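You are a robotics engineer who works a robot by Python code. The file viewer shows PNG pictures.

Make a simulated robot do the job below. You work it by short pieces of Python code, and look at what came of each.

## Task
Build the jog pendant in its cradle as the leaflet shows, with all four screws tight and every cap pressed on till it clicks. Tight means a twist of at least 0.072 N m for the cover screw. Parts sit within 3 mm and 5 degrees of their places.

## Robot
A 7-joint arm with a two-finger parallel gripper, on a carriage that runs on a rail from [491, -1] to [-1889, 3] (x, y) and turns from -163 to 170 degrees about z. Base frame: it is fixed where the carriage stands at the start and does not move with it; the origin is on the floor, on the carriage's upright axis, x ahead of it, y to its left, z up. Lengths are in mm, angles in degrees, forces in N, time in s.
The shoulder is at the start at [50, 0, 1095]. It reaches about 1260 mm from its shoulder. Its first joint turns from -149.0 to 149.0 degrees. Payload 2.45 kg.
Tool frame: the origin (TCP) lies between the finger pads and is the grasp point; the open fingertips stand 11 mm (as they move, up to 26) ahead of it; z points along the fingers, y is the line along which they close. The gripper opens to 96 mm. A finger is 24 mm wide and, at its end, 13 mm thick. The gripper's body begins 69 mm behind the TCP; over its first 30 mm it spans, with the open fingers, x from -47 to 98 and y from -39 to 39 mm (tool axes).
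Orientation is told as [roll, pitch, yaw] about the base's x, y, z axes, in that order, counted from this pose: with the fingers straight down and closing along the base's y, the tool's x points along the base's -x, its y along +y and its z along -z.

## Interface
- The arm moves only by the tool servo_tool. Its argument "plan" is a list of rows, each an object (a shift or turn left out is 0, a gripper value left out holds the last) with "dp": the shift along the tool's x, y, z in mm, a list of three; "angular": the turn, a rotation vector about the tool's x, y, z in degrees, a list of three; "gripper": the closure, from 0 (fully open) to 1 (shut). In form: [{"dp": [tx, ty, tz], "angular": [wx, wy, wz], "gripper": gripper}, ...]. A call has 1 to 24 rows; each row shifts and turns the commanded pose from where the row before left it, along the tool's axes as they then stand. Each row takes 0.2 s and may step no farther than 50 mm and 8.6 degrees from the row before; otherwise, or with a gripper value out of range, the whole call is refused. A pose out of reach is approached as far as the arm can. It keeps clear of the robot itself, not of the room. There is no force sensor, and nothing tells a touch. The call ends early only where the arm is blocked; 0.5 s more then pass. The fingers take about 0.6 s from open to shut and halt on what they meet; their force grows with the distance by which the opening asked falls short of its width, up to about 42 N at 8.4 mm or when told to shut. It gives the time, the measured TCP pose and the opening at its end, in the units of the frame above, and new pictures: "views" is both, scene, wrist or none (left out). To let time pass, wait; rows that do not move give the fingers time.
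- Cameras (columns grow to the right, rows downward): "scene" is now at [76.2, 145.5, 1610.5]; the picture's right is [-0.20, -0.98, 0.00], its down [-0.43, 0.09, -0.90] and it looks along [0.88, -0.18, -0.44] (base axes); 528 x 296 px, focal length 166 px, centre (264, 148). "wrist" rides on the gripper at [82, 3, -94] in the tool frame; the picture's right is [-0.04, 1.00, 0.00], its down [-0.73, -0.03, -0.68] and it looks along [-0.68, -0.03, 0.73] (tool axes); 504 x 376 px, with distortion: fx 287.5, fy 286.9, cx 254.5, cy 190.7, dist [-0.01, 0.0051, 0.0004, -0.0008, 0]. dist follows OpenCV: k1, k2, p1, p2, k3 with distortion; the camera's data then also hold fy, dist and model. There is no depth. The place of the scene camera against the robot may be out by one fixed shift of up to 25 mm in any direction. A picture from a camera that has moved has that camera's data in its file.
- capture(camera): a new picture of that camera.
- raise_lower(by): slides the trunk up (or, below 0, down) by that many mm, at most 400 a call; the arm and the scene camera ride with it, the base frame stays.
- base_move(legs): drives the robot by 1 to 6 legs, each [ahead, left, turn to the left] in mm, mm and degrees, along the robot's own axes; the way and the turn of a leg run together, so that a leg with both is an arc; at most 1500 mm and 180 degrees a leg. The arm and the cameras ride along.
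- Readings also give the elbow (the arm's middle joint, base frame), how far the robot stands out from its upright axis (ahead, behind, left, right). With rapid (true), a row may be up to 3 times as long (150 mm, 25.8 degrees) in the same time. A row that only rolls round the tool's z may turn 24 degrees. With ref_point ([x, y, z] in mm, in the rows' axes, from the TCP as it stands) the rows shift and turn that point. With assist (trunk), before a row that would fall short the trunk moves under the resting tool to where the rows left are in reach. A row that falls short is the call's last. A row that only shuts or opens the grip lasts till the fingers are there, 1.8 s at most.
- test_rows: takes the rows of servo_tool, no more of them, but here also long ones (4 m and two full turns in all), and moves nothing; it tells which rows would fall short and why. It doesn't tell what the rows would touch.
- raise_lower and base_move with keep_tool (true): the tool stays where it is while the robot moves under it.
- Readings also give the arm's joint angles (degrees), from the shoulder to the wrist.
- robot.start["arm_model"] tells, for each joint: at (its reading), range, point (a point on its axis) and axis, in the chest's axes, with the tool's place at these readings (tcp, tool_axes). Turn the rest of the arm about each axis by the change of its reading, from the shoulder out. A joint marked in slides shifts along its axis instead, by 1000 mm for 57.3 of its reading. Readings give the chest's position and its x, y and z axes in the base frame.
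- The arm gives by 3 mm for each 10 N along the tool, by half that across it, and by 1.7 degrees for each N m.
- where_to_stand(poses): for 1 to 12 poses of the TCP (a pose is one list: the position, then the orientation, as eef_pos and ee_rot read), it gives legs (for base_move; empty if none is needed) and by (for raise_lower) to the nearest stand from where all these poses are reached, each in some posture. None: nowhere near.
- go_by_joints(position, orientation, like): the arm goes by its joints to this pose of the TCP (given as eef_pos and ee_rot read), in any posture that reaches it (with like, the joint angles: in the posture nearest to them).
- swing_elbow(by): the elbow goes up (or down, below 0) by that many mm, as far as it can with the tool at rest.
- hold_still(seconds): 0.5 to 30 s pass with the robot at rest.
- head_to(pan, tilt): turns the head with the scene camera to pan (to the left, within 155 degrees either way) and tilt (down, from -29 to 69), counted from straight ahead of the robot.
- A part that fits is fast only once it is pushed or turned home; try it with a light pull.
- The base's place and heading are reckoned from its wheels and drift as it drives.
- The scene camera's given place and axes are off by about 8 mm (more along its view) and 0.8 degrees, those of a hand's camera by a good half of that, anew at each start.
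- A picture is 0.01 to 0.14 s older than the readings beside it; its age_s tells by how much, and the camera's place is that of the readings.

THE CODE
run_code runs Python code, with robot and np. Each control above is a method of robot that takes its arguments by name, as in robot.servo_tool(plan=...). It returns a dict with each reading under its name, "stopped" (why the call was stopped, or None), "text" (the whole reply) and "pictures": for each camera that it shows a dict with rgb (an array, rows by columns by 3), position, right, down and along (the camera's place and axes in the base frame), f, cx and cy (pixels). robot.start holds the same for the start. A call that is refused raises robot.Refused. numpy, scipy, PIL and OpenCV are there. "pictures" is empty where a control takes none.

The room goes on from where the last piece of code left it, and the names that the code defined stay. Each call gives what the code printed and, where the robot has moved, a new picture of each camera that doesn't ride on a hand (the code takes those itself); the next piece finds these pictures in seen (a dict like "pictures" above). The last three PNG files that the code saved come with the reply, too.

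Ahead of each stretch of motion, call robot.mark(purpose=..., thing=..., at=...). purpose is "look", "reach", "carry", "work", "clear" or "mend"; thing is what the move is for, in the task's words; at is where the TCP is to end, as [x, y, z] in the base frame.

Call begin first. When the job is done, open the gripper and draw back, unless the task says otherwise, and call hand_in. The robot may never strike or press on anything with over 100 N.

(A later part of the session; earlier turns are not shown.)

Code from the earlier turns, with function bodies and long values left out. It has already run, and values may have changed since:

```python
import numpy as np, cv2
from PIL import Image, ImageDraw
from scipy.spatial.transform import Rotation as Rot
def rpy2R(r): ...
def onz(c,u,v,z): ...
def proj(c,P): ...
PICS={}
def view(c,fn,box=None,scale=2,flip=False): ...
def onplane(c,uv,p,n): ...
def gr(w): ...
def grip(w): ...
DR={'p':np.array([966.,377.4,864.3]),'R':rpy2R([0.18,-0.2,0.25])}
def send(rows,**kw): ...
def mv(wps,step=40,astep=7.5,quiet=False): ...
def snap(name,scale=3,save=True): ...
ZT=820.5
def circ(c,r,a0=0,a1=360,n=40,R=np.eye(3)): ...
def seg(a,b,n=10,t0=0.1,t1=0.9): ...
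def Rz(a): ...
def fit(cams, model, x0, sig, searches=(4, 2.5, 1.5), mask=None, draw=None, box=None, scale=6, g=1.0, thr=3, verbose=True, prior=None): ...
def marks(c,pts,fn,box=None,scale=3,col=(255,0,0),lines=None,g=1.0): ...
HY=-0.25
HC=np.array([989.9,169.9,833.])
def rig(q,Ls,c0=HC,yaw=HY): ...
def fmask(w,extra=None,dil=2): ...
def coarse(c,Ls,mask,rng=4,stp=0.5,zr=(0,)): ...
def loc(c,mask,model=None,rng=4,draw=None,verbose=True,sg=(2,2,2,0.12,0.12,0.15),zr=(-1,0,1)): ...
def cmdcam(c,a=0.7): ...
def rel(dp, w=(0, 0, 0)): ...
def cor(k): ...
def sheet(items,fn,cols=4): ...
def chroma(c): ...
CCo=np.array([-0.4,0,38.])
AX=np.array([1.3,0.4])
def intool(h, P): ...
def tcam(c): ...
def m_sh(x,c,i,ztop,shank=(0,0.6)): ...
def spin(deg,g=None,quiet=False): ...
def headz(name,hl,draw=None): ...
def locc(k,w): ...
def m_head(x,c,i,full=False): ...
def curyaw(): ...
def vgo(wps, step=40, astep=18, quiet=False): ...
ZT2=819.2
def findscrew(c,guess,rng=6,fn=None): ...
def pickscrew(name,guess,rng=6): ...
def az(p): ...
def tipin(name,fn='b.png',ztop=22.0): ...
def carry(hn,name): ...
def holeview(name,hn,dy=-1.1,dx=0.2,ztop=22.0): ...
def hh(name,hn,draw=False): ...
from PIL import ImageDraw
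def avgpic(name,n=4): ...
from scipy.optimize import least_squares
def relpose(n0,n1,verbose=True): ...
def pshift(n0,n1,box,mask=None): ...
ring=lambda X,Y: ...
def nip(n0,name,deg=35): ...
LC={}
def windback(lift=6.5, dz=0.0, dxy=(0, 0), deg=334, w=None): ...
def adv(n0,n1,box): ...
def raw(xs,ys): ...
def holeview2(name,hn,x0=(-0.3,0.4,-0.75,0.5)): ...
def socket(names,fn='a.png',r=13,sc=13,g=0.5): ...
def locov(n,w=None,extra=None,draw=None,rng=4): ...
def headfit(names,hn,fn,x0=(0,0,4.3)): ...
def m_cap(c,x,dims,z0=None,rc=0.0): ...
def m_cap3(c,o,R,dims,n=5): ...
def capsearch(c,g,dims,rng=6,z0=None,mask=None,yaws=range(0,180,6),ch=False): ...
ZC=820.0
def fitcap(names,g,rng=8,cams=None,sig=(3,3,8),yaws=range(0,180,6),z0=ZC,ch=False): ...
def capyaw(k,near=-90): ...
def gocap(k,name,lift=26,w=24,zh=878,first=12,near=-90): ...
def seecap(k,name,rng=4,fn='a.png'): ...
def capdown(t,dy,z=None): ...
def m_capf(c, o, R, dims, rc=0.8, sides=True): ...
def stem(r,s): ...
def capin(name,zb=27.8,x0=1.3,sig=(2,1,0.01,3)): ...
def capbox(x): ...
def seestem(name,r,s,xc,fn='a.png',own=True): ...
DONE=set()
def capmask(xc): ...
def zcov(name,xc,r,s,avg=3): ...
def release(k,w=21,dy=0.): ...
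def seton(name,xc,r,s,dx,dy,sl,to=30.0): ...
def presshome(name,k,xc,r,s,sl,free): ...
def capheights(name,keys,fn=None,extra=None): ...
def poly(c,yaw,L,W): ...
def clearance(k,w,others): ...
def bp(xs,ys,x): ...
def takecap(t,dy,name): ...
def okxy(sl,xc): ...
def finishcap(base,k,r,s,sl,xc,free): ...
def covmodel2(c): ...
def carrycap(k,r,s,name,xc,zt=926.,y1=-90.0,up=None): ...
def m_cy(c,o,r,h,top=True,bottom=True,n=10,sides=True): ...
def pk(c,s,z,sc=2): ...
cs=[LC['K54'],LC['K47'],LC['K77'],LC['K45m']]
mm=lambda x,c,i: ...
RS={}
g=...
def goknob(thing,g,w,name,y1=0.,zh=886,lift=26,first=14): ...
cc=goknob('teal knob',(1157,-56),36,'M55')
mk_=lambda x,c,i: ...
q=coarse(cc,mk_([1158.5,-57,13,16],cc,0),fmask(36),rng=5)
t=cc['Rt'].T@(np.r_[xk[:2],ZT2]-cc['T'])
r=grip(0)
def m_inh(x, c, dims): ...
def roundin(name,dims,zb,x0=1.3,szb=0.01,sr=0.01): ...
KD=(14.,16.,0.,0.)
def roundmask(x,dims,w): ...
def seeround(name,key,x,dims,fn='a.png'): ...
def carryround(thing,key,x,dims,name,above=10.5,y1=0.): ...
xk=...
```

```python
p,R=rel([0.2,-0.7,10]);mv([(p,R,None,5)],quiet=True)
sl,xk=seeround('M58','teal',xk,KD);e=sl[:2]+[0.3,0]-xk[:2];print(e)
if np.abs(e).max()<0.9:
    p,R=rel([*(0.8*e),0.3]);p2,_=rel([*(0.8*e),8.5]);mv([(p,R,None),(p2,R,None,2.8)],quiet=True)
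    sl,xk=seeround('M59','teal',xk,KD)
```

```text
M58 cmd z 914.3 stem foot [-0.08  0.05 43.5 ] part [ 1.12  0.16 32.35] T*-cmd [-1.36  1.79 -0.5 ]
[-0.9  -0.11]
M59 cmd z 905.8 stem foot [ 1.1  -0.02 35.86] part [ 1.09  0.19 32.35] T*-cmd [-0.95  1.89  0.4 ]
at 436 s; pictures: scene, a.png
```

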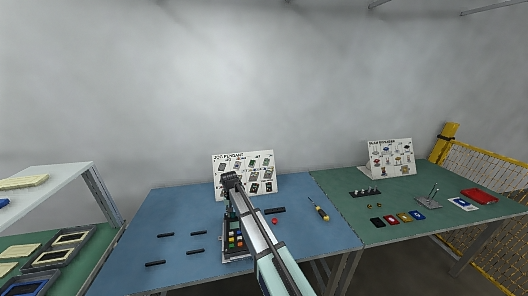

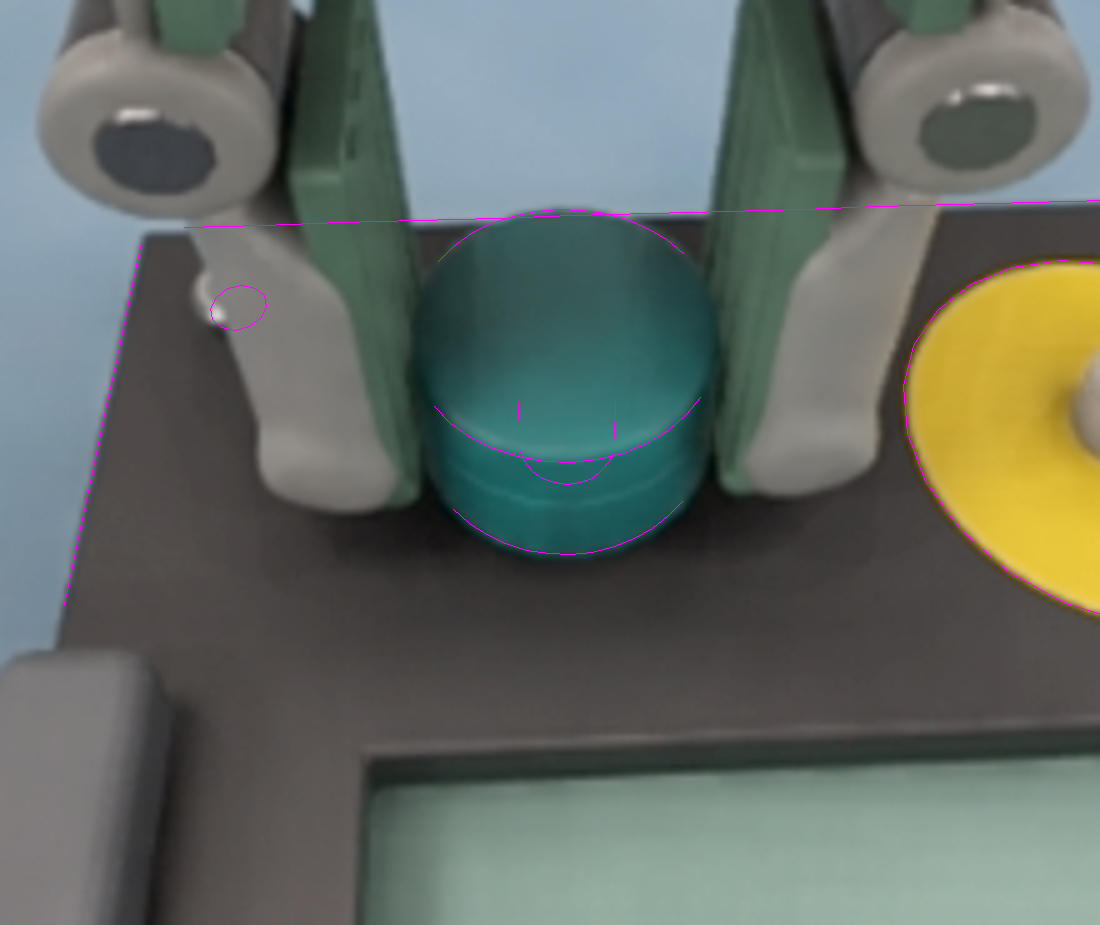

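```python
robot.mark(purpose='work',thing='teal knob',at=[1074.,197.,903.])
prev='M59'
for i,dz in enumerate((4.5,3.5,3.)):
    p,R=rel([0,0,dz]);mv([(p,R,None,3.5)],quiet=True);n='M60'+'abc'[i];seeround(n,'teal',xk,KD,None);relpose(prev,n);prev=n
```

```text
M60a cmd z 901.3 stem foot [ 1.1  -0.03 32.9 ] part [ 1.04  0.24 32.35] T*-cmd [-0.97  1.91  1.96]
M59 -> M60a shift [-0.03 -0.04  3.27] turn [ 0.05  0.09 -0.02] n 98 med 0.187
M60b cmd z 897.8 stem foot [ 1.24 -0.2  32.01] part [ 1.02  0.22 32.34] T*-cmd [-0.86  1.93  4.58]
M60a -> M60b shift [-0.06  0.32  0.74] turn [-0.06 -0.02  0.  ] n 93 med 0.089
M60c cmd z 894.8 stem foot [ 1.29 -0.35 31.65] part [ 0.96  0.19 32.34] T*-cmd [-0.83  2.05  7.22]
M60b -> M60c shift [-0.06  0.07  0.3 ] turn [-0.14  0.04  0.01] n 97 med 0.064
at 437 s; pictures: scene
```

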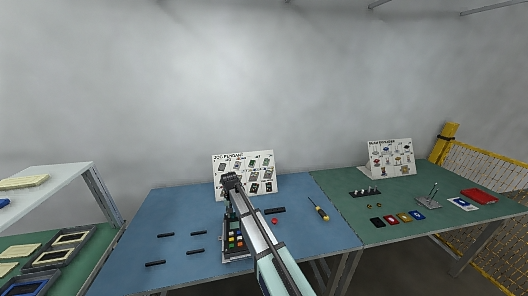

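```python
for i,dz in enumerate((2.5,2.5)):
    p,R=rel([0,0,dz]);mv([(p,R,None,3.5)],quiet=True);n='M61'+'abc'[i];seeround(n,'teal',xk,KD,'a.png');relpose(prev,n);prev=n
```

```text
M61a cmd z 892.3 stem foot [ 1.2  -0.38 31.57] part [ 0.92  0.18 32.34] T*-cmd [-1.    2.13  9.64]
M60c -> M61a shift [-0.04 -0.03  0.06] turn [ 0.   -0.06  0.01] n 93 med 0.058
M61b cmd z 889.8 stem foot [ 1.21 -0.38 31.53] part [ 0.9   0.15 32.34] T*-cmd [-1.04  2.16 12.1 ]
M61a -> M61b shift [0.04 0.02 0.  ] turn [ 0.08 -0.1   0.  ] n 105 med 0.058
at 438 s; pictures: scene, a.png
```

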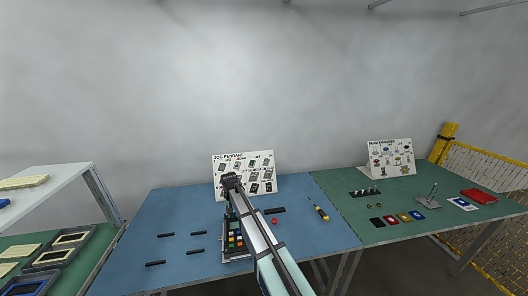

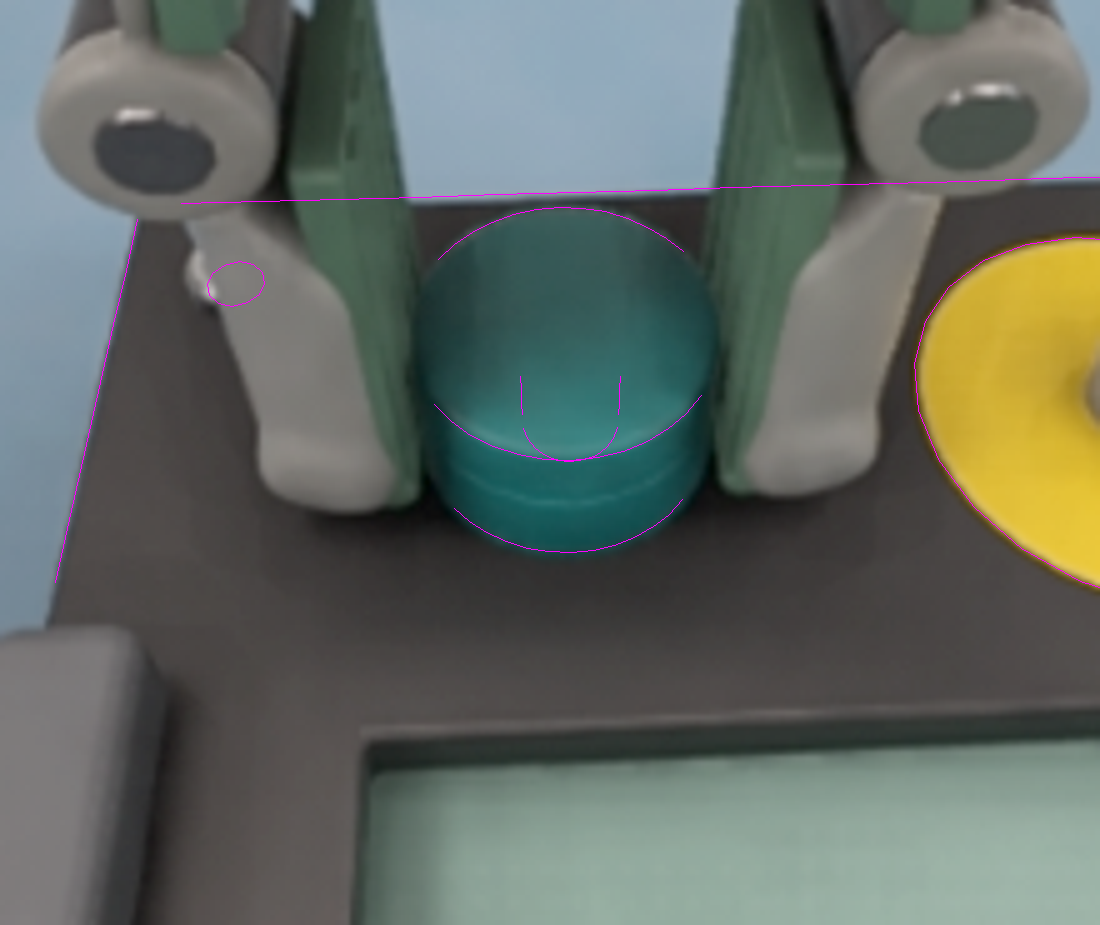

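```python
p=DR['p'].copy();p[2]=904.3;mv([(p,DR['R'],None,5)],quiet=True);seeround('M62','teal',xk,KD,None);relpose('M61b','M62')
```

```text
M62 cmd z 904.3 stem foot [ 1.21 -0.28 30.9 ] part [ 0.56  0.11 32.34] T*-cmd [-0.9   2.08 -2.98]
M61b -> M62 shift [0.21 0.11 0.34] turn [0.12 0.05 0.  ] n 102 med 0.1
at 439 s; pictures: scene
```

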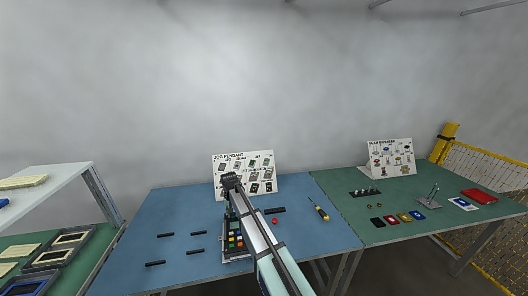

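```python
robot.mark(purpose='clear',thing='teal knob',at=[1074.,197.,922.])
send([{'dp':[0,0,2.0],'gripper':gr(38)},{},{}]);avgpic('M63',3)
cc=goknob('red mushroom cap',(1030,-28),44,'M64',zh=890,lift=28,first=16)
mm=lambda x,c,i:m_cy(c,[x[0],x[1],ZT2+x[4]],x[2],x[3]-x[4])
q=coarse(cc,mm([1032,-29,16.8,21.3,12],cc,0),fmask(44),rng=5)
xm=fit([cc],mm,[1032+q[0],-29+q[1],16.8,21.3,12],[2,2,1,0.3,0.5],searches=(2,1.5,1),mask=fmask(44),draw='a.png',scale=6);t=cc['Rt'].T@(np.r_[xm[:2],ZT2]-cc['T']);print(t)
view(PICS['M64'],'b.png',scale=2,flip=True)
```

```text
t 442.5 T [1032.39  -27.49  891.43] [ 0.19 -0.31 -0.13] open 43.3 | T-cmd [-0.71  1.91  1.43] [ 0.19 -0.31 -0.13] j [2.5, 91.1, 5.4, 5.4, 0.2, -90.8, -2.4]
fit [1030.97  -29.88   16.9    21.18   12.31] sd [0.16 0.06 0.07 0.27 0.38] n 30 med|e| 0.12
[ 2.3  -1.29 71.21]
at 442 s; pictures: scene, a.png, b.png
```

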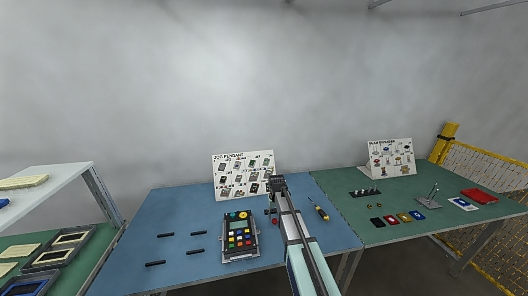

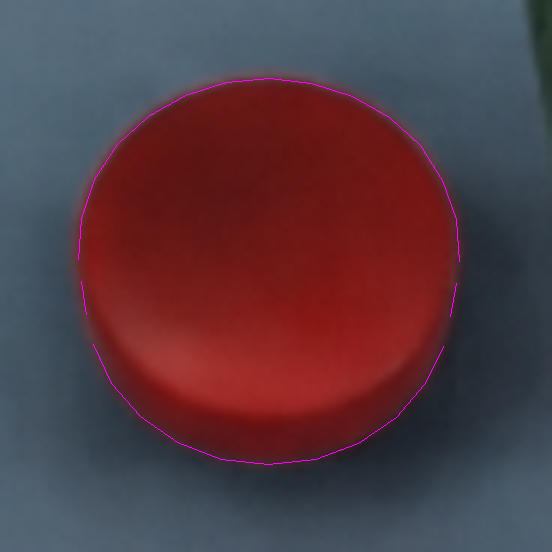

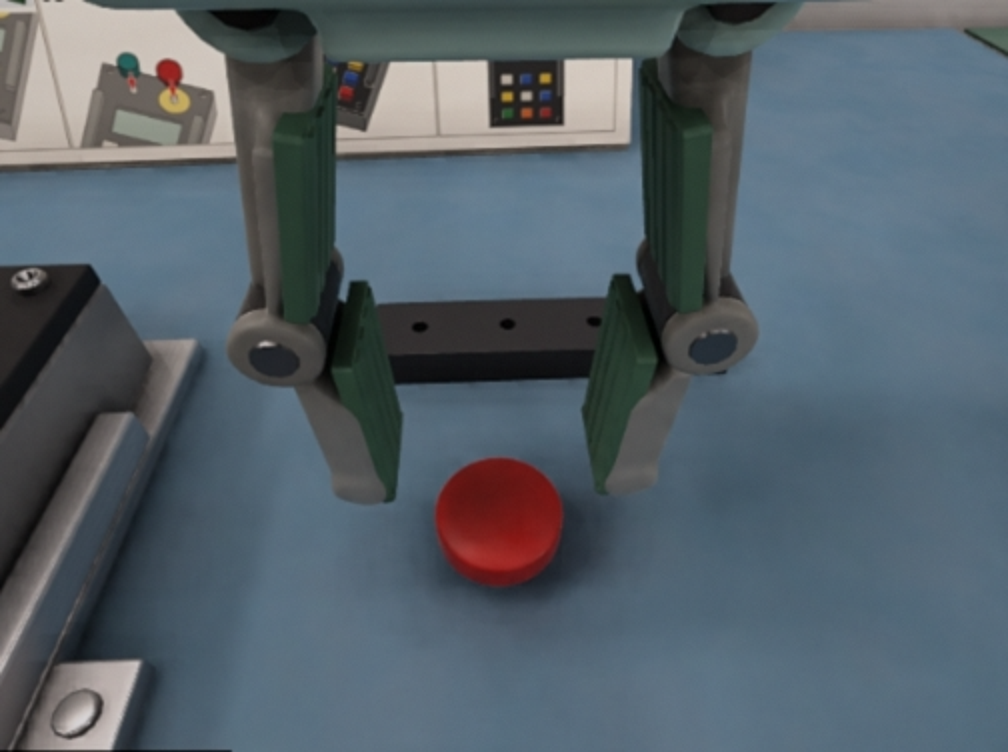

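```python
capdown(t,0,852.5);r=grip(0);avgpic('M65',2)
MD=(17.,21.2,12.2,0.)
xm,Ls=roundin('M65',MD,33.8,szb=0.6);print(xm)
if 32<r['opening']<35.5: sl,xm=carryround('red mushroom cap','mush',xm,MD,'M66',above=8.)
```

```text
t 443.7 T [1031.88  -29.58  853.53] [ 0.2  -0.31 -0.14] open 43.3 | T-cmd [-0.22  1.51  1.03] [ 0.2  -0.31 -0.14] j [2.6, 87.8, 5.4, 5.4, 0.1, -87.4, -2.5]
opening 33.7 
[-0.32  0.07 34.57 17.  ]
t 446.8 T [1073.37  141.55  926.51] [ 0.18 -0.36 -0.09] open 33.7 | T-cmd [-0.05  0.85  2.44] [ 0.18 -0.36 -0.09] j [-11.7, 93.9, 7.0, 7.0, 0.0, -93.5, 11.8]
M66 cmd z 924.1 stem foot [-2.1  -0.03 55.39] part [-0.43  0.05 34.57] T*-cmd [-2.46  0.98  1.6 ]
at 447 s; pictures: scene, a.png
```

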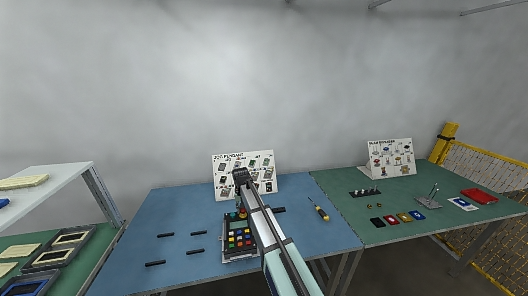

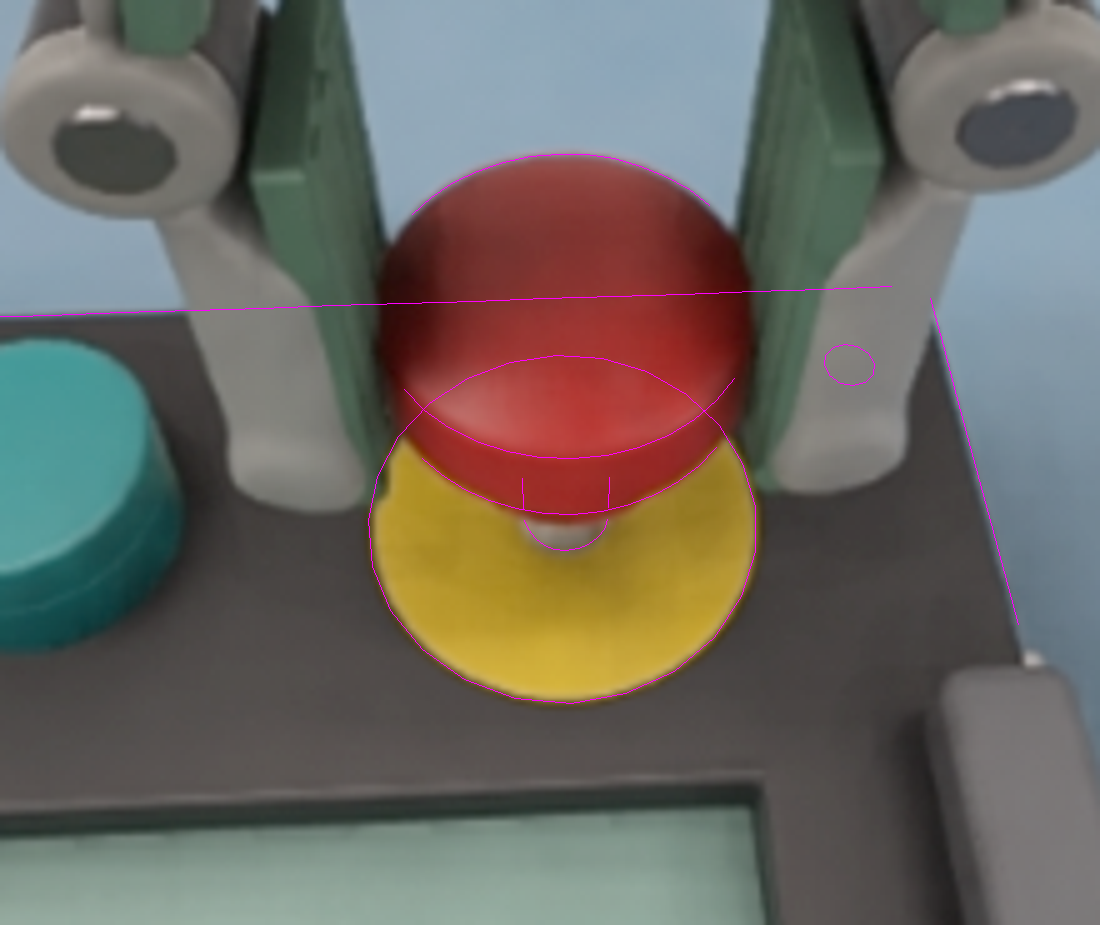

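```python
p,R=rel([-1.0,-0.1,7.5]);mv([(p,R,None,4)],quiet=False)
sl,xm=seeround('M67','mush',xm,MD);print(relpose('M66','M67'))
def fixz(sl,name,free=-0.3):
    dz=(LC[name]['T']-PICS[name]['cp'])[2]-free;k=dz/(sl[2]+94);return sl-k*(sl-np.array([82,3,-94.]))
print(fixz(sl,'M67'))
```

```text
t 447.6 T [1073.41  142.96  918.75] [ 0.04 -0.38 -0.07] open 33.7 | T-cmd [-1.01  2.36  2.18] [ 0.04 -0.38 -0.07] eef-cmd [-1.02  0.3   0.93] j [-11.6, 93.2, 7.0, 7.0, 0.1, -92.9, 11.8]
M67 cmd z 916.6 stem foot [-1.05 -0.78 48.75] part [-0.42  0.01 34.57] T*-cmd [-2.41  1.95  2.49]
M66 -> M67 shift [-2.2   0.28  3.47] turn [-0.08  0.99 -0.11] n 104 med 0.088
[-2.2   0.28  3.47 -0.08  0.99 -0.11]
[ 0.57 -0.7  45.96]
at 448 s; pictures: scene, a.png
```

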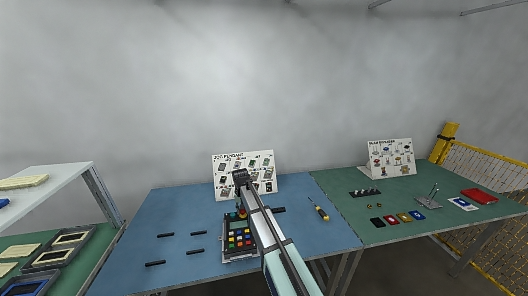

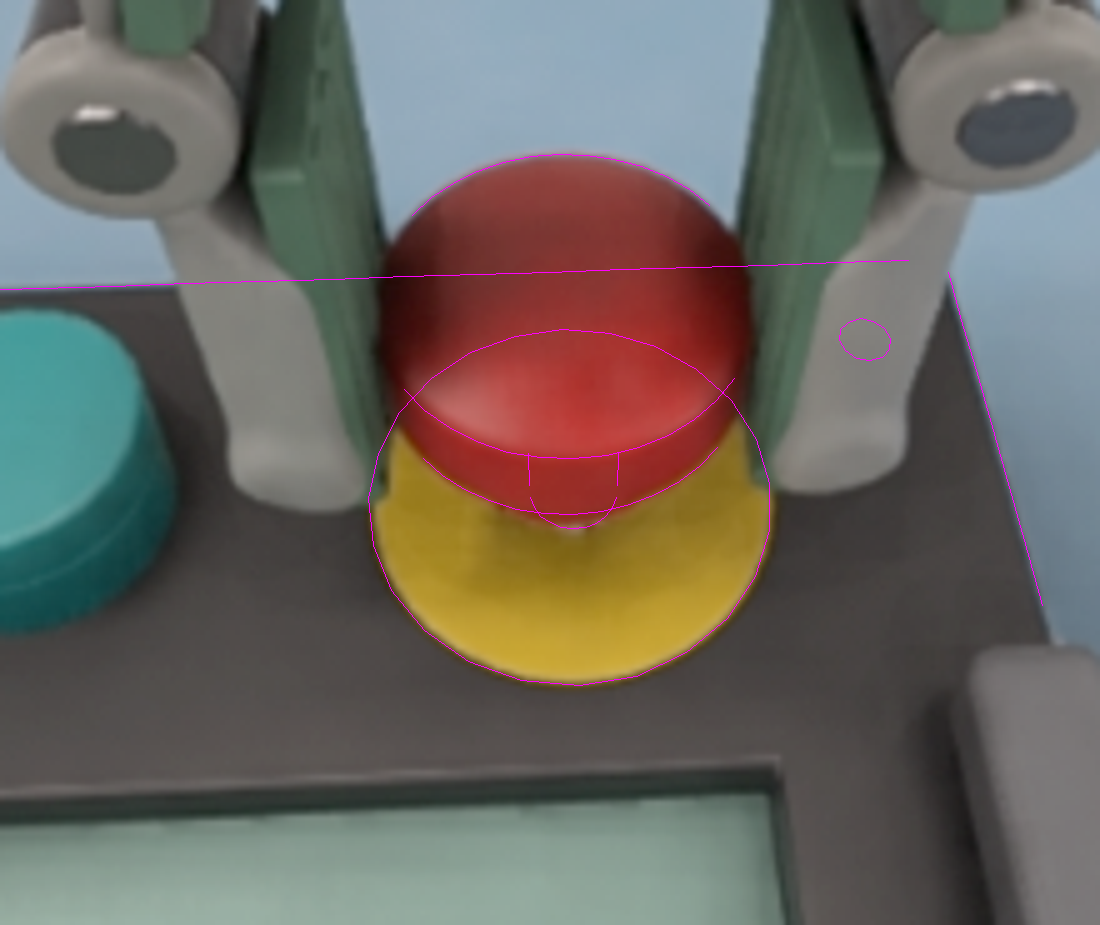

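```python
TK=Rz(-HY)@(np.r_[RS['teal'][:2],871]-HC)
def covmodel3(c):
    cam=Rz(-HY)@(c['position']-HC);cl=dict(c);cl['position']=cam
    return covmodel2(c)+m_cy(cl,TK+[0,0,0.3],14,16)
for n in ['M66','M67']:
    c=cor(n);mk=roundmask(xm,MD,34)
    h=loc(c,mk,model=covmodel3,sg=(3,3,3,.12,.12,.15),zr=(-3,-2,-1,0,1,2,3),draw='a.png');print(intool(h,np.r_[RS['mush'][:2],871]))
c=cor('M57');h=loc(c,roundmask(xk,KD,28),model=covmodel2,sg=(3,3,3,.12,.12,.15),zr=(-3,-2,-1,0,1,2,3),draw='b.png')
```

```text
fit [ 2.05  0.15  1.07 -0.09  0.01  0.09] sd [0.13 0.16 0.22 0.09 0.11 0.09] n 63 med|e| 0.25
  T* [1071.26  141.12  925.4 ] [ 0.27 -0.37 -0.18] T*-cmd [-2.15  0.42  1.33]
[-1.82  0.38 55.13]
fit [ 0.72  0.6   0.25 -0.13  0.02  0.09] sd [0.13 0.17 0.21 0.09 0.11 0.1 ] n 60 med|e| 0.21
  T* [1072.62  142.04  918.46] [ 0.16 -0.4  -0.16] T*-cmd [-1.8   1.44  1.89]
[-0.48 -0.42 48.14]
fit [ 1.31  0.03  2.47  0.13  0.06 -0.01] sd [0.14 0.21 0.23 0.11 0.11 0.13] n 44 med|e| 0.23
  T* [1074.63  198.24  924.18] [-0.09 -0.22 -0.13] T*-cmd [-0.53  1.81 -0.17]
at 448 s; pictures: a.png, b.png
```

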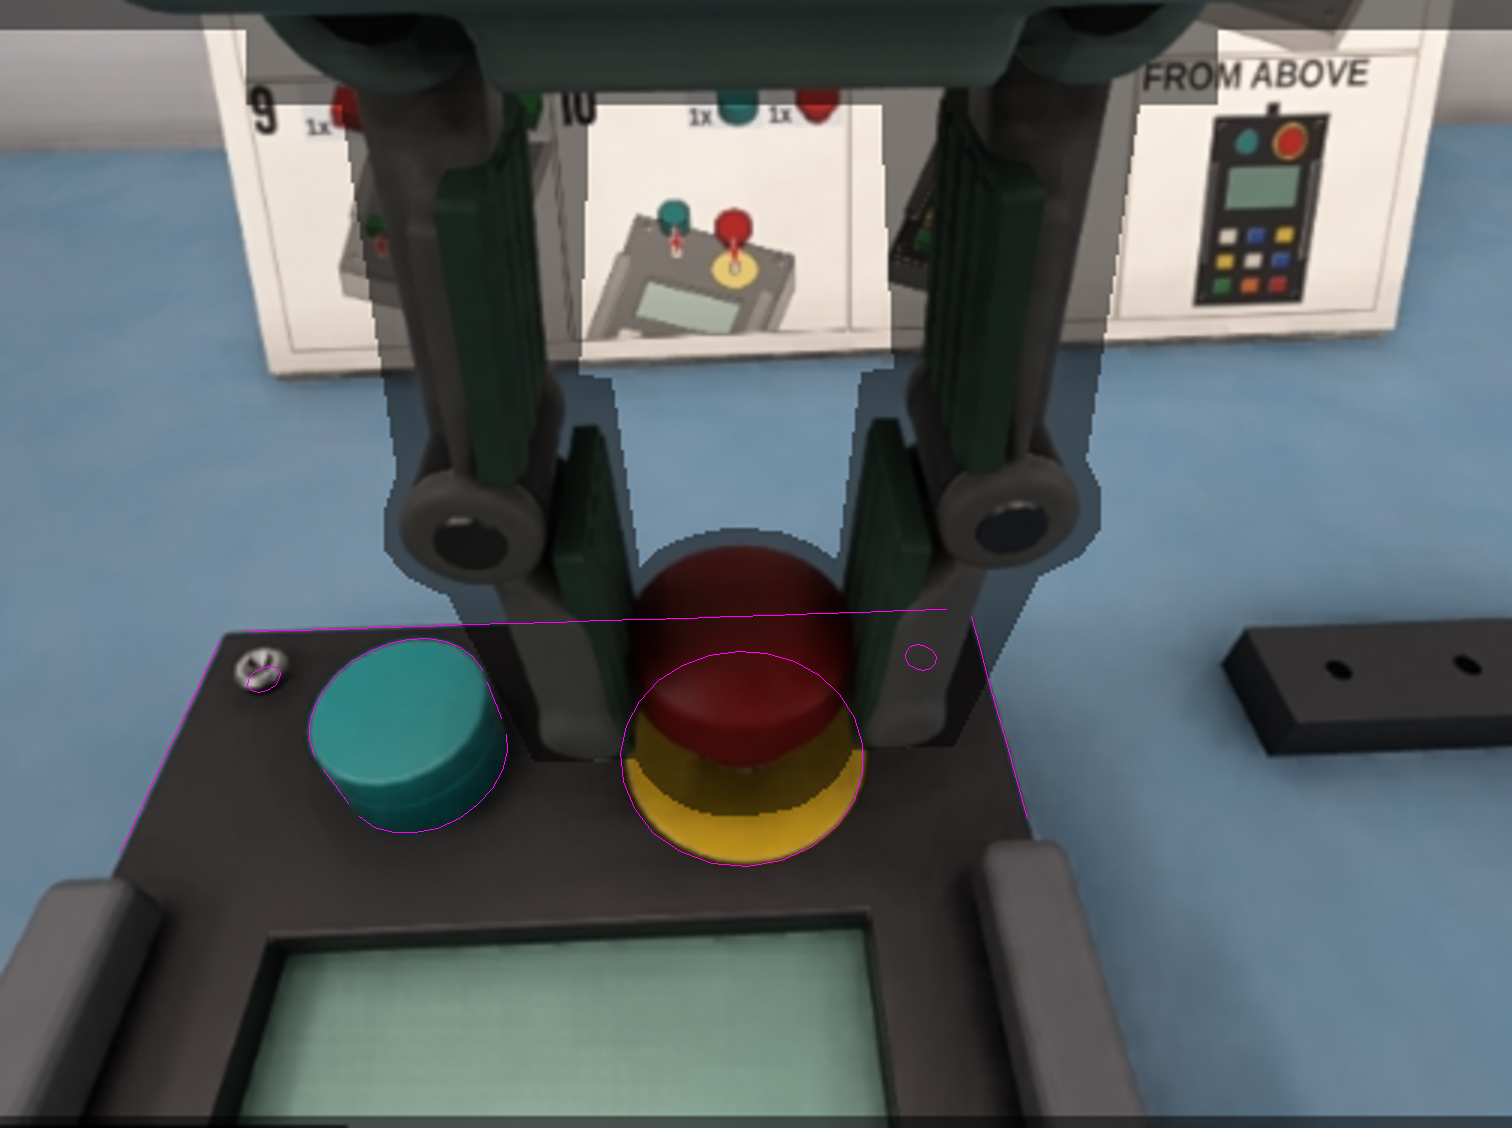

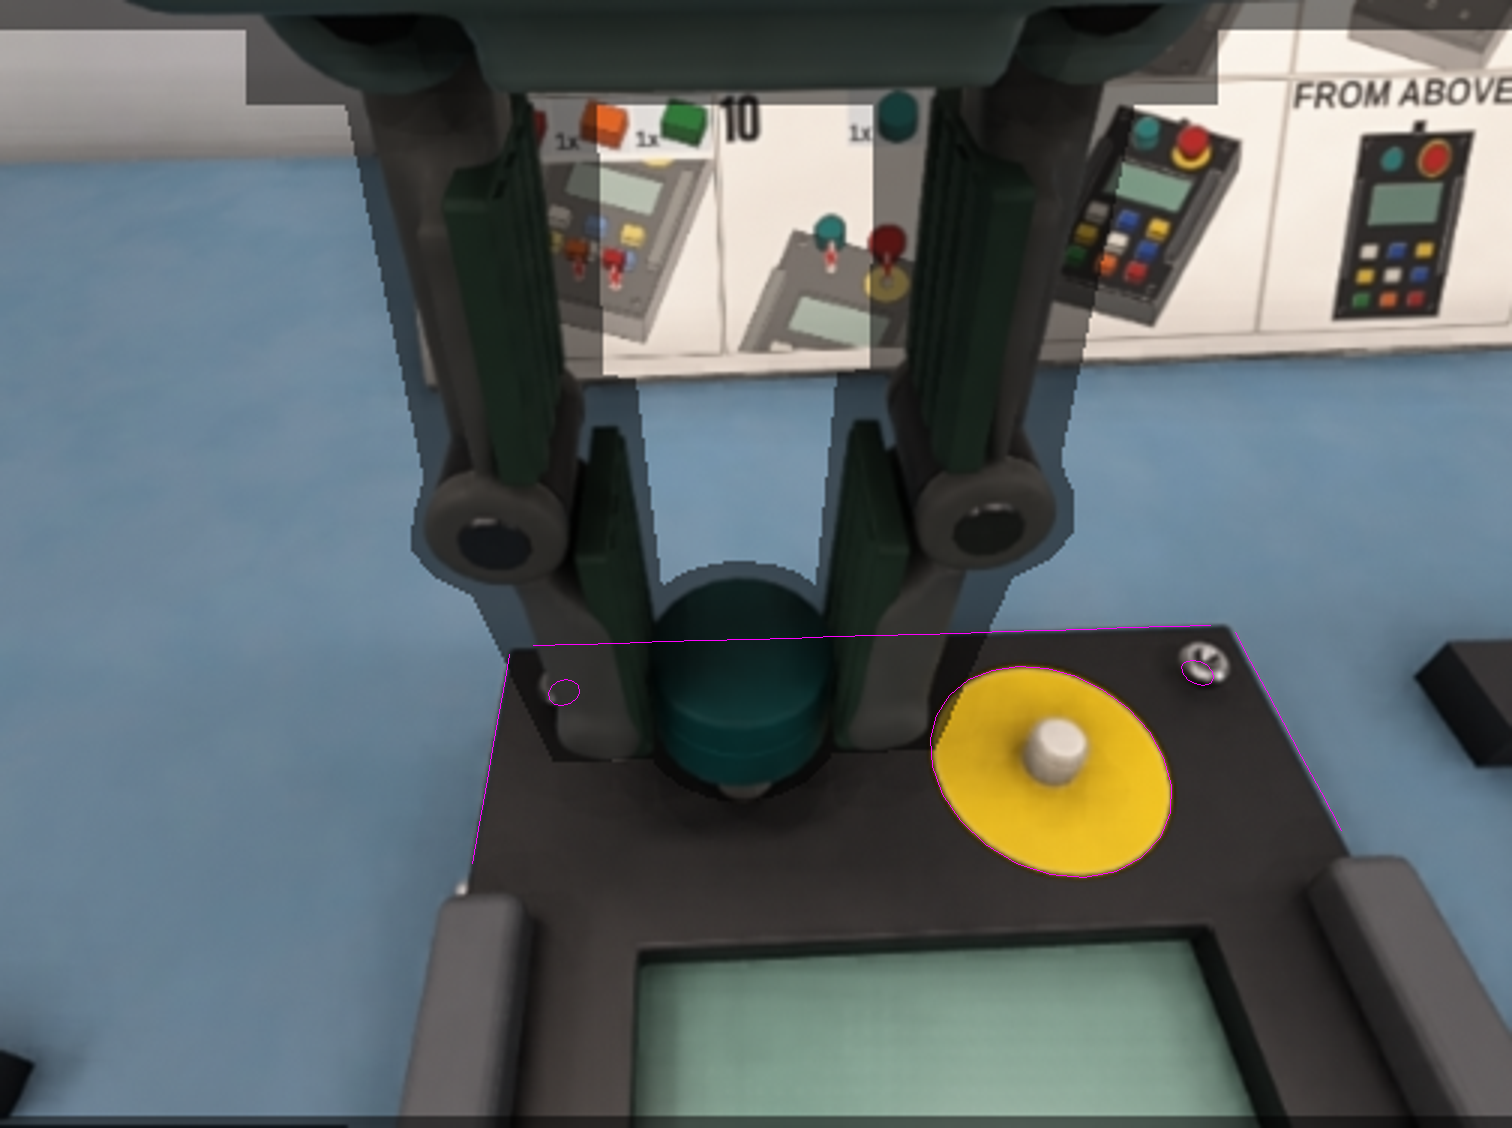

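```python
covmodel2_old=covmodel2
def covmodel2(c):
    cam=Rz(-HY)@(c['position']-HC);cl=dict(c);cl['position']=cam
    return covmodel2_old(c)+m_cy(cl,TK+[0,0,0.3],14,16)
p,R=rel([0.3,-0.45,0.8]);p2,_=rel([0.3,-0.45,9.0]);mv([(p,R,None),(p2,R,None,2.8)],quiet=False)
sl,xm2=seeround('M68','mush',xm,MD)
```

```text
t 448.7 T [1074.93  142.1   909.37] [ 0.12 -0.47 -0.21] open 33.7 | T-cmd [0.82 1.95 1.8 ] [ 0.12 -0.47 -0.21] eef-cmd [-0.12  0.45  1.73] j [-11.6, 92.5, 7.0, 7.0, 0.0, -92.0, 11.7]
M68 cmd z 907.6 stem foot [ 0.22  0.21 39.32] part [-0.35  0.1  34.57] T*-cmd [-0.8   1.26  2.12]
at 449 s; pictures: scene, a.png
```

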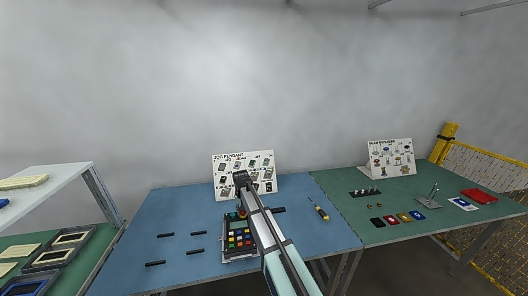

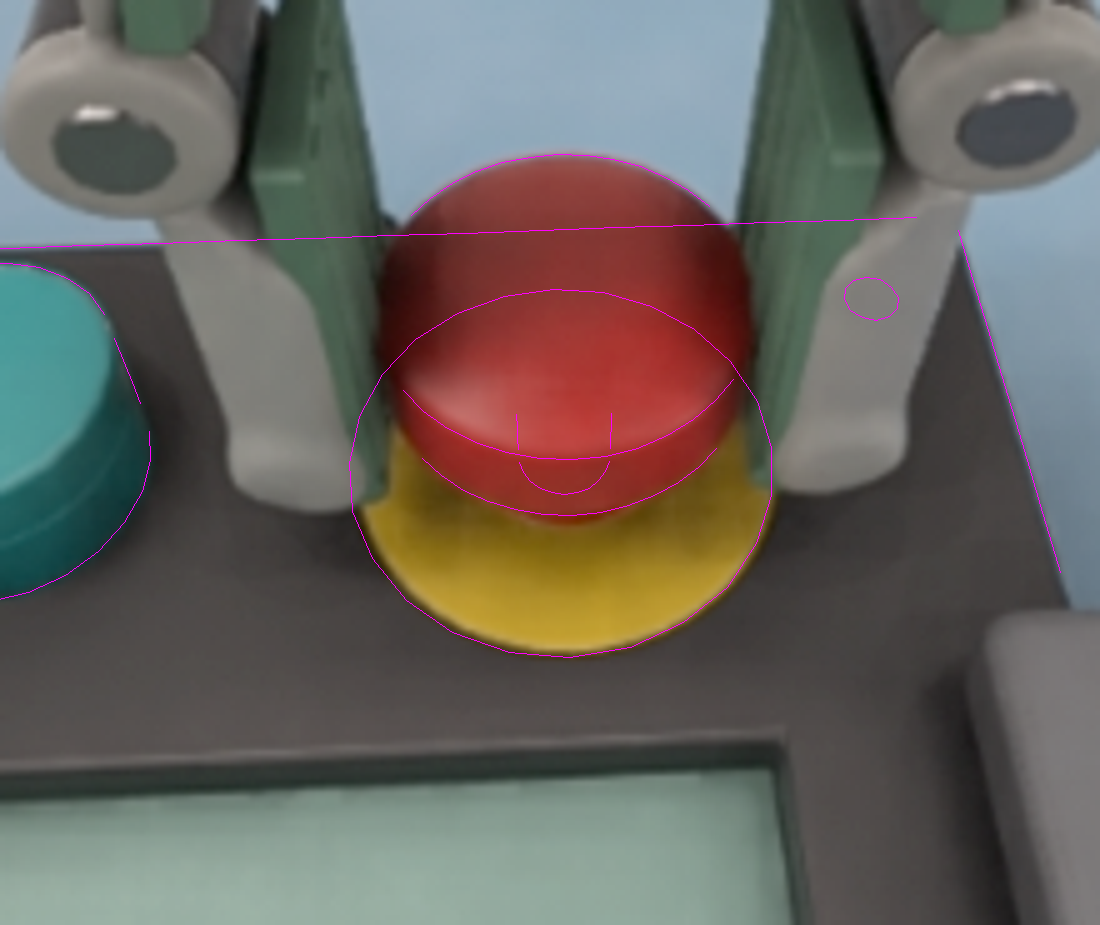

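```python
def relpose2(n0,n1,m):
    a,b=cor(n0),cor(n1)
    ga,gb=[cv2.cvtColor((np.sqrt(c['rgb']/255.)*255).astype(np.uint8),cv2.COLOR_RGB2GRAY) for c in(a,b)]
    p=cv2.goodFeaturesToTrack(ga,300,0.005,4,mask=255-cv2.dilate(m,np.ones((13,13))),blockSize=5)
    q,st,_=cv2.calcOpticalFlowPyrLK(ga,gb,p,None,winSize=(11,11),maxLevel=2,criteria=(3,50,0.001))
    p,q=p[st[:,0]==1,0],q[st[:,0]==1,0];P=[]
    for u in p:
        X=np.ravel(onz(a,u[0],u[1],872.))
        if not(abs(X[0]-HC[0])<118 and abs(X[1]-HC[1])<78):
            X=np.ravel(onz(a,u[0],u[1],ZT+5))
            if X[0]>1270: X=np.ravel(onplane(a,u,np.array([1273,0,820.]),np.array([0.857,0.04,-0.515])))
        P.append(X)
    Pt=(np.array(P)-a['T'])@a['Rt'];t=tcam(a)
    f=lambda x:np.r_[(proj(t,(Pt-[0,0,25]-x[:3])@Rot.from_rotvec(x[3:],degrees=True).as_matrix()+[0,0,25])-proj(t,Pt)-(q-p)).ravel(),x[:2]*0.3]
    s=least_squares(f,np.zeros(6),loss='cauchy',f_scale=0.15);print(n0,'->',n1,'shift',s.x[:3],'turn',s.x[3:]);return s.x
robot.mark(purpose='work',thing='red mushroom cap',at=[1073.,142.,904.])
prev='M68';mk=roundmask(xm,MD,34)
for i,dz in enumerate((5.,3.,3.,3.)):
    p,R=rel([0,0,dz]);mv([(p,R,None,3.5)],quiet=True);n='M69'+'abcd'[i];seeround(n,'mush',xm,MD,None);relpose2(prev,n,mk);prev=n
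```

```text
M69a cmd z 902.6 stem foot [ 0.1   0.23 35.03] part [-0.36  0.02 34.57] T*-cmd [-0.95  1.19  2.84]
M68 -> M69a shift [0.06 0.05 4.54] turn [ 0.01 -0.08  0.02]
M69b cmd z 899.6 stem foot [ 0.09  0.22 34.91] part [-0.38  0.   34.57] T*-cmd [-0.95  1.21  5.73]
M69a -> M69b shift [-0.04  0.04  0.19] turn [0.01 0.   0.01]
M69c cmd z 896.6 stem foot [ 0.65  0.3  33.88] part [-0.43 -0.1  34.57] T*-cmd [-0.38  1.04  7.71]
M69b -> M69c shift [-0.45 -0.18  0.97] turn [-0.17  0.05  0.01]
M69d cmd z 893.6 stem foot [ 0.65  0.28 33.96] part [-0.44 -0.04 34.57] T*-cmd [-0.41  1.05 10.79]
M69c -> M69d shift [-0.02  0.02  0.05] turn [ 0.01 -0.11  0.01]
at 451 s; pictures: scene
```

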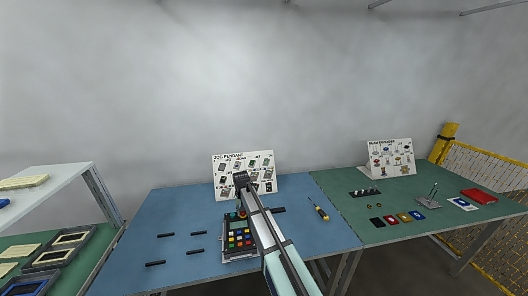

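```python
p=DR['p'].copy();p[2]=904.4;mv([(p,DR['R'],None,5.5)],quiet=True);seeround('M70','mush',xm,MD,None);relpose2('M69d','M70',mk)
```

```text
M70 cmd z 904.4 stem foot [ 0.65  0.3  33.92] part [-0.43 -0.04 34.57] T*-cmd [-0.37  1.05 -0.08]
M69d -> M70 shift [-0.   -0.03 -0.06] turn [ 0.04  0.04 -0.01]
at 451 s; pictures: scene
```

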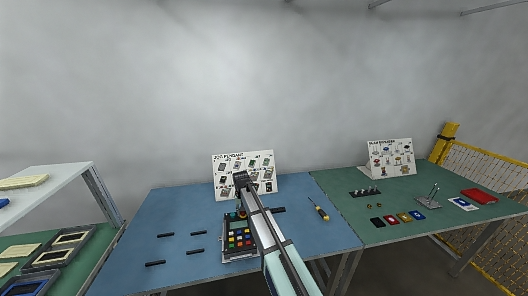

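```python
robot.mark(purpose='clear',thing='red mushroom cap',at=[830.,168.,985.])
send([{'dp':[0,0,2.0],'gripper':gr(42)},{},{}])
p=DR['p'].copy()
vgo([(p+[0,0,24],None,None,12),(p+[-30,4,60],None,96,30),([830,168,985],None,96,40)])
avgpic('F1',6);view(PICS['F1'],'a.png',scale=3,flip=True)
```

```text
t 454.6 T [828.46 169.76 985.52] [-0.05 -0.29 -0.11] open 95.5 | T-cmd [-1.54  1.76  0.52] [-0.05 -0.29 -0.11] j [-21.0, 102.8, 0.8, 0.8, -0.2, -102.5, 21.1]
at 455 s; pictures: scene, a.png
```

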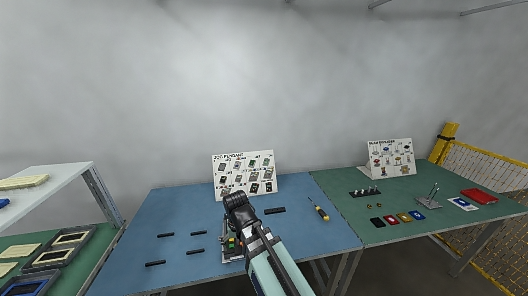

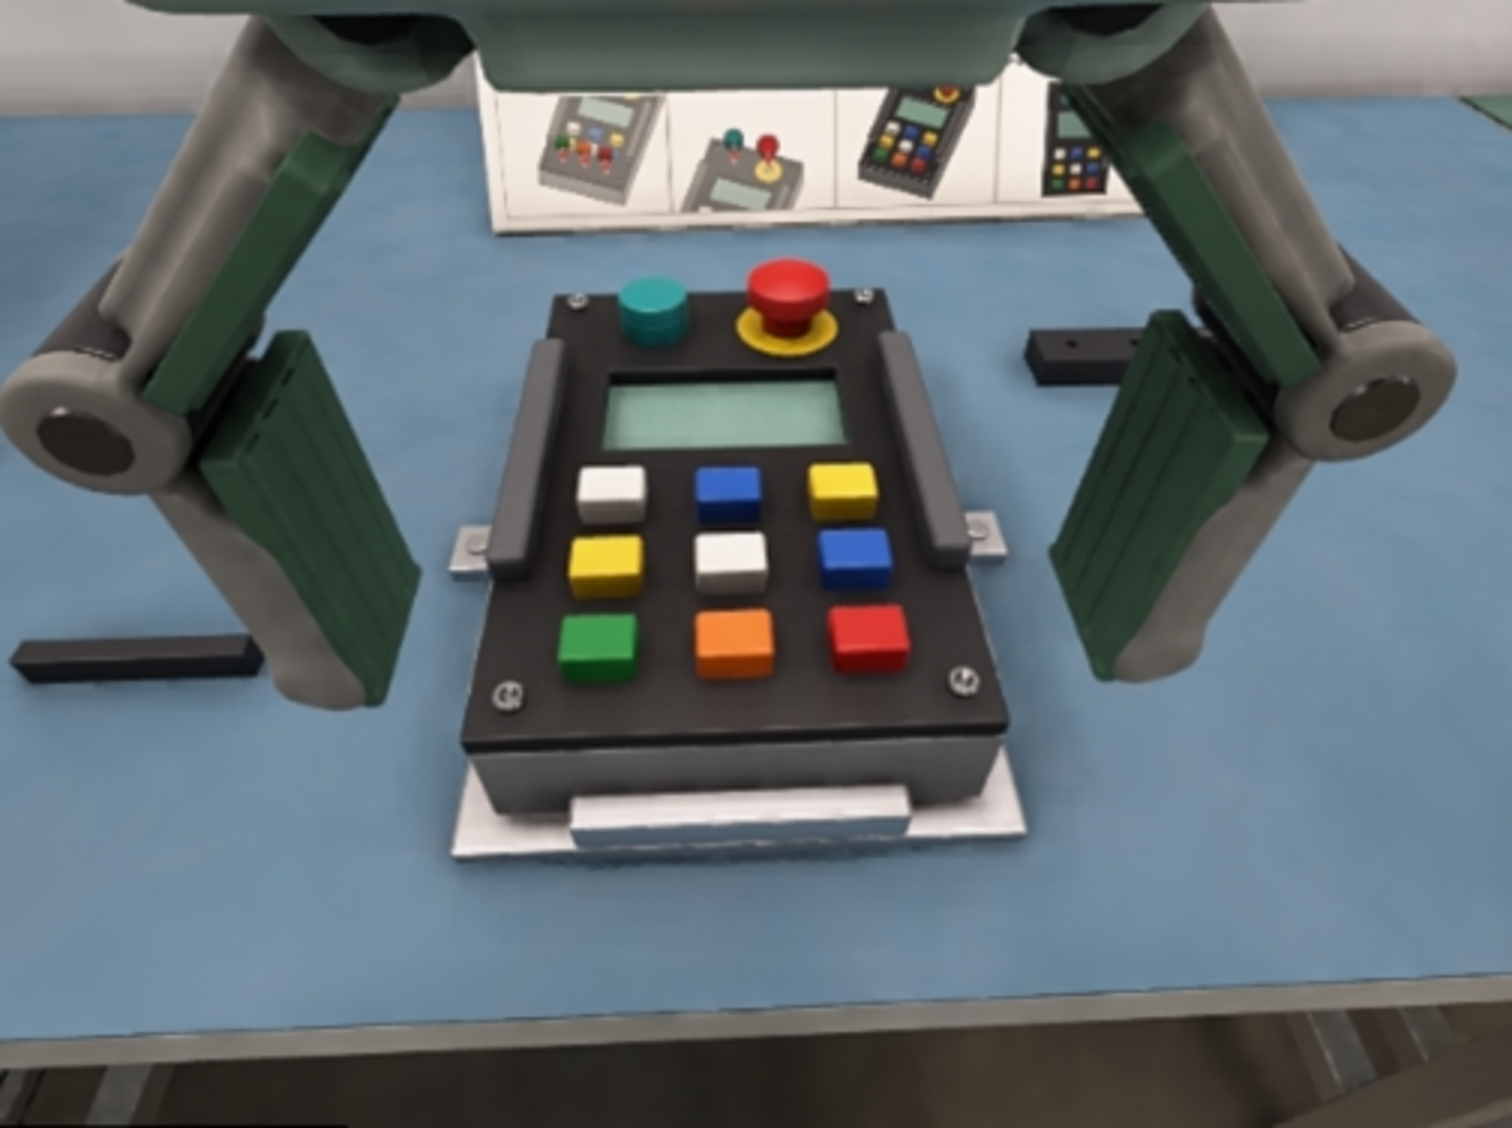

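```python
print(capheights('F1',sorted(DONE),'b.png'))
def socket2(names,fn,r=10,sc=17,cols=5):
    ims=[]
    for n in names:
        a=PICS[n]['rgb'];g=a.astype(float).mean(2);Y,X=np.mgrid[140:165,244:270];w=np.clip(g[140:165,244:270]-0.55*g[140:165,244:270].max(),0,None)
        pts=np.c_[X[w>0],Y[w>0]];cx=(np.percentile(pts[:,0],2)+np.percentile(pts[:,0],98))/2;cy=(np.percentile(pts[:,1],2)+np.percentile(pts[:,1],98))/2
        a=np.clip(a*(235/g[140:165,244:270].max()),0,255).astype(np.uint8)
        M=np.array([[-1/sc,0,cx+r],[0,-1/sc,cy+r]]);im=Image.fromarray(cv2.warpAffine(a,M,(2*r*sc,2*r*sc),flags=cv2.INTER_LANCZOS4|cv2.WARP_INVERSE_MAP));ImageDraw.Draw(im).text((2,2),n);ims.append(im)
    sheet(ims,fn,cols)
socket2(['K36','K38','K40','K42','K45m','K64','K69','K71','K73','K75','K20','K49','K53','K46','K76'],'a.png',sc=14)
```

```text
F1 {(0, -1): 1.56, (0, 0): 1.53, (0, 1): 2.97, (1, -1): 1.66, (1, 0): 1.63, (1, 1): 1.62, (2, -1): 1.45, (2, 0): 0.99, (2, 1): 0.87}
{(0, -1): 1.56, (0, 0): 1.53, (0, 1): 2.97, (1, -1): 1.66, (1, 0): 1.63, (1, 1): 1.62, (2, -1): 1.45, (2, 0): 0.99, (2, 1): 0.87}
at 455 s; pictures: b.png, a.png
```

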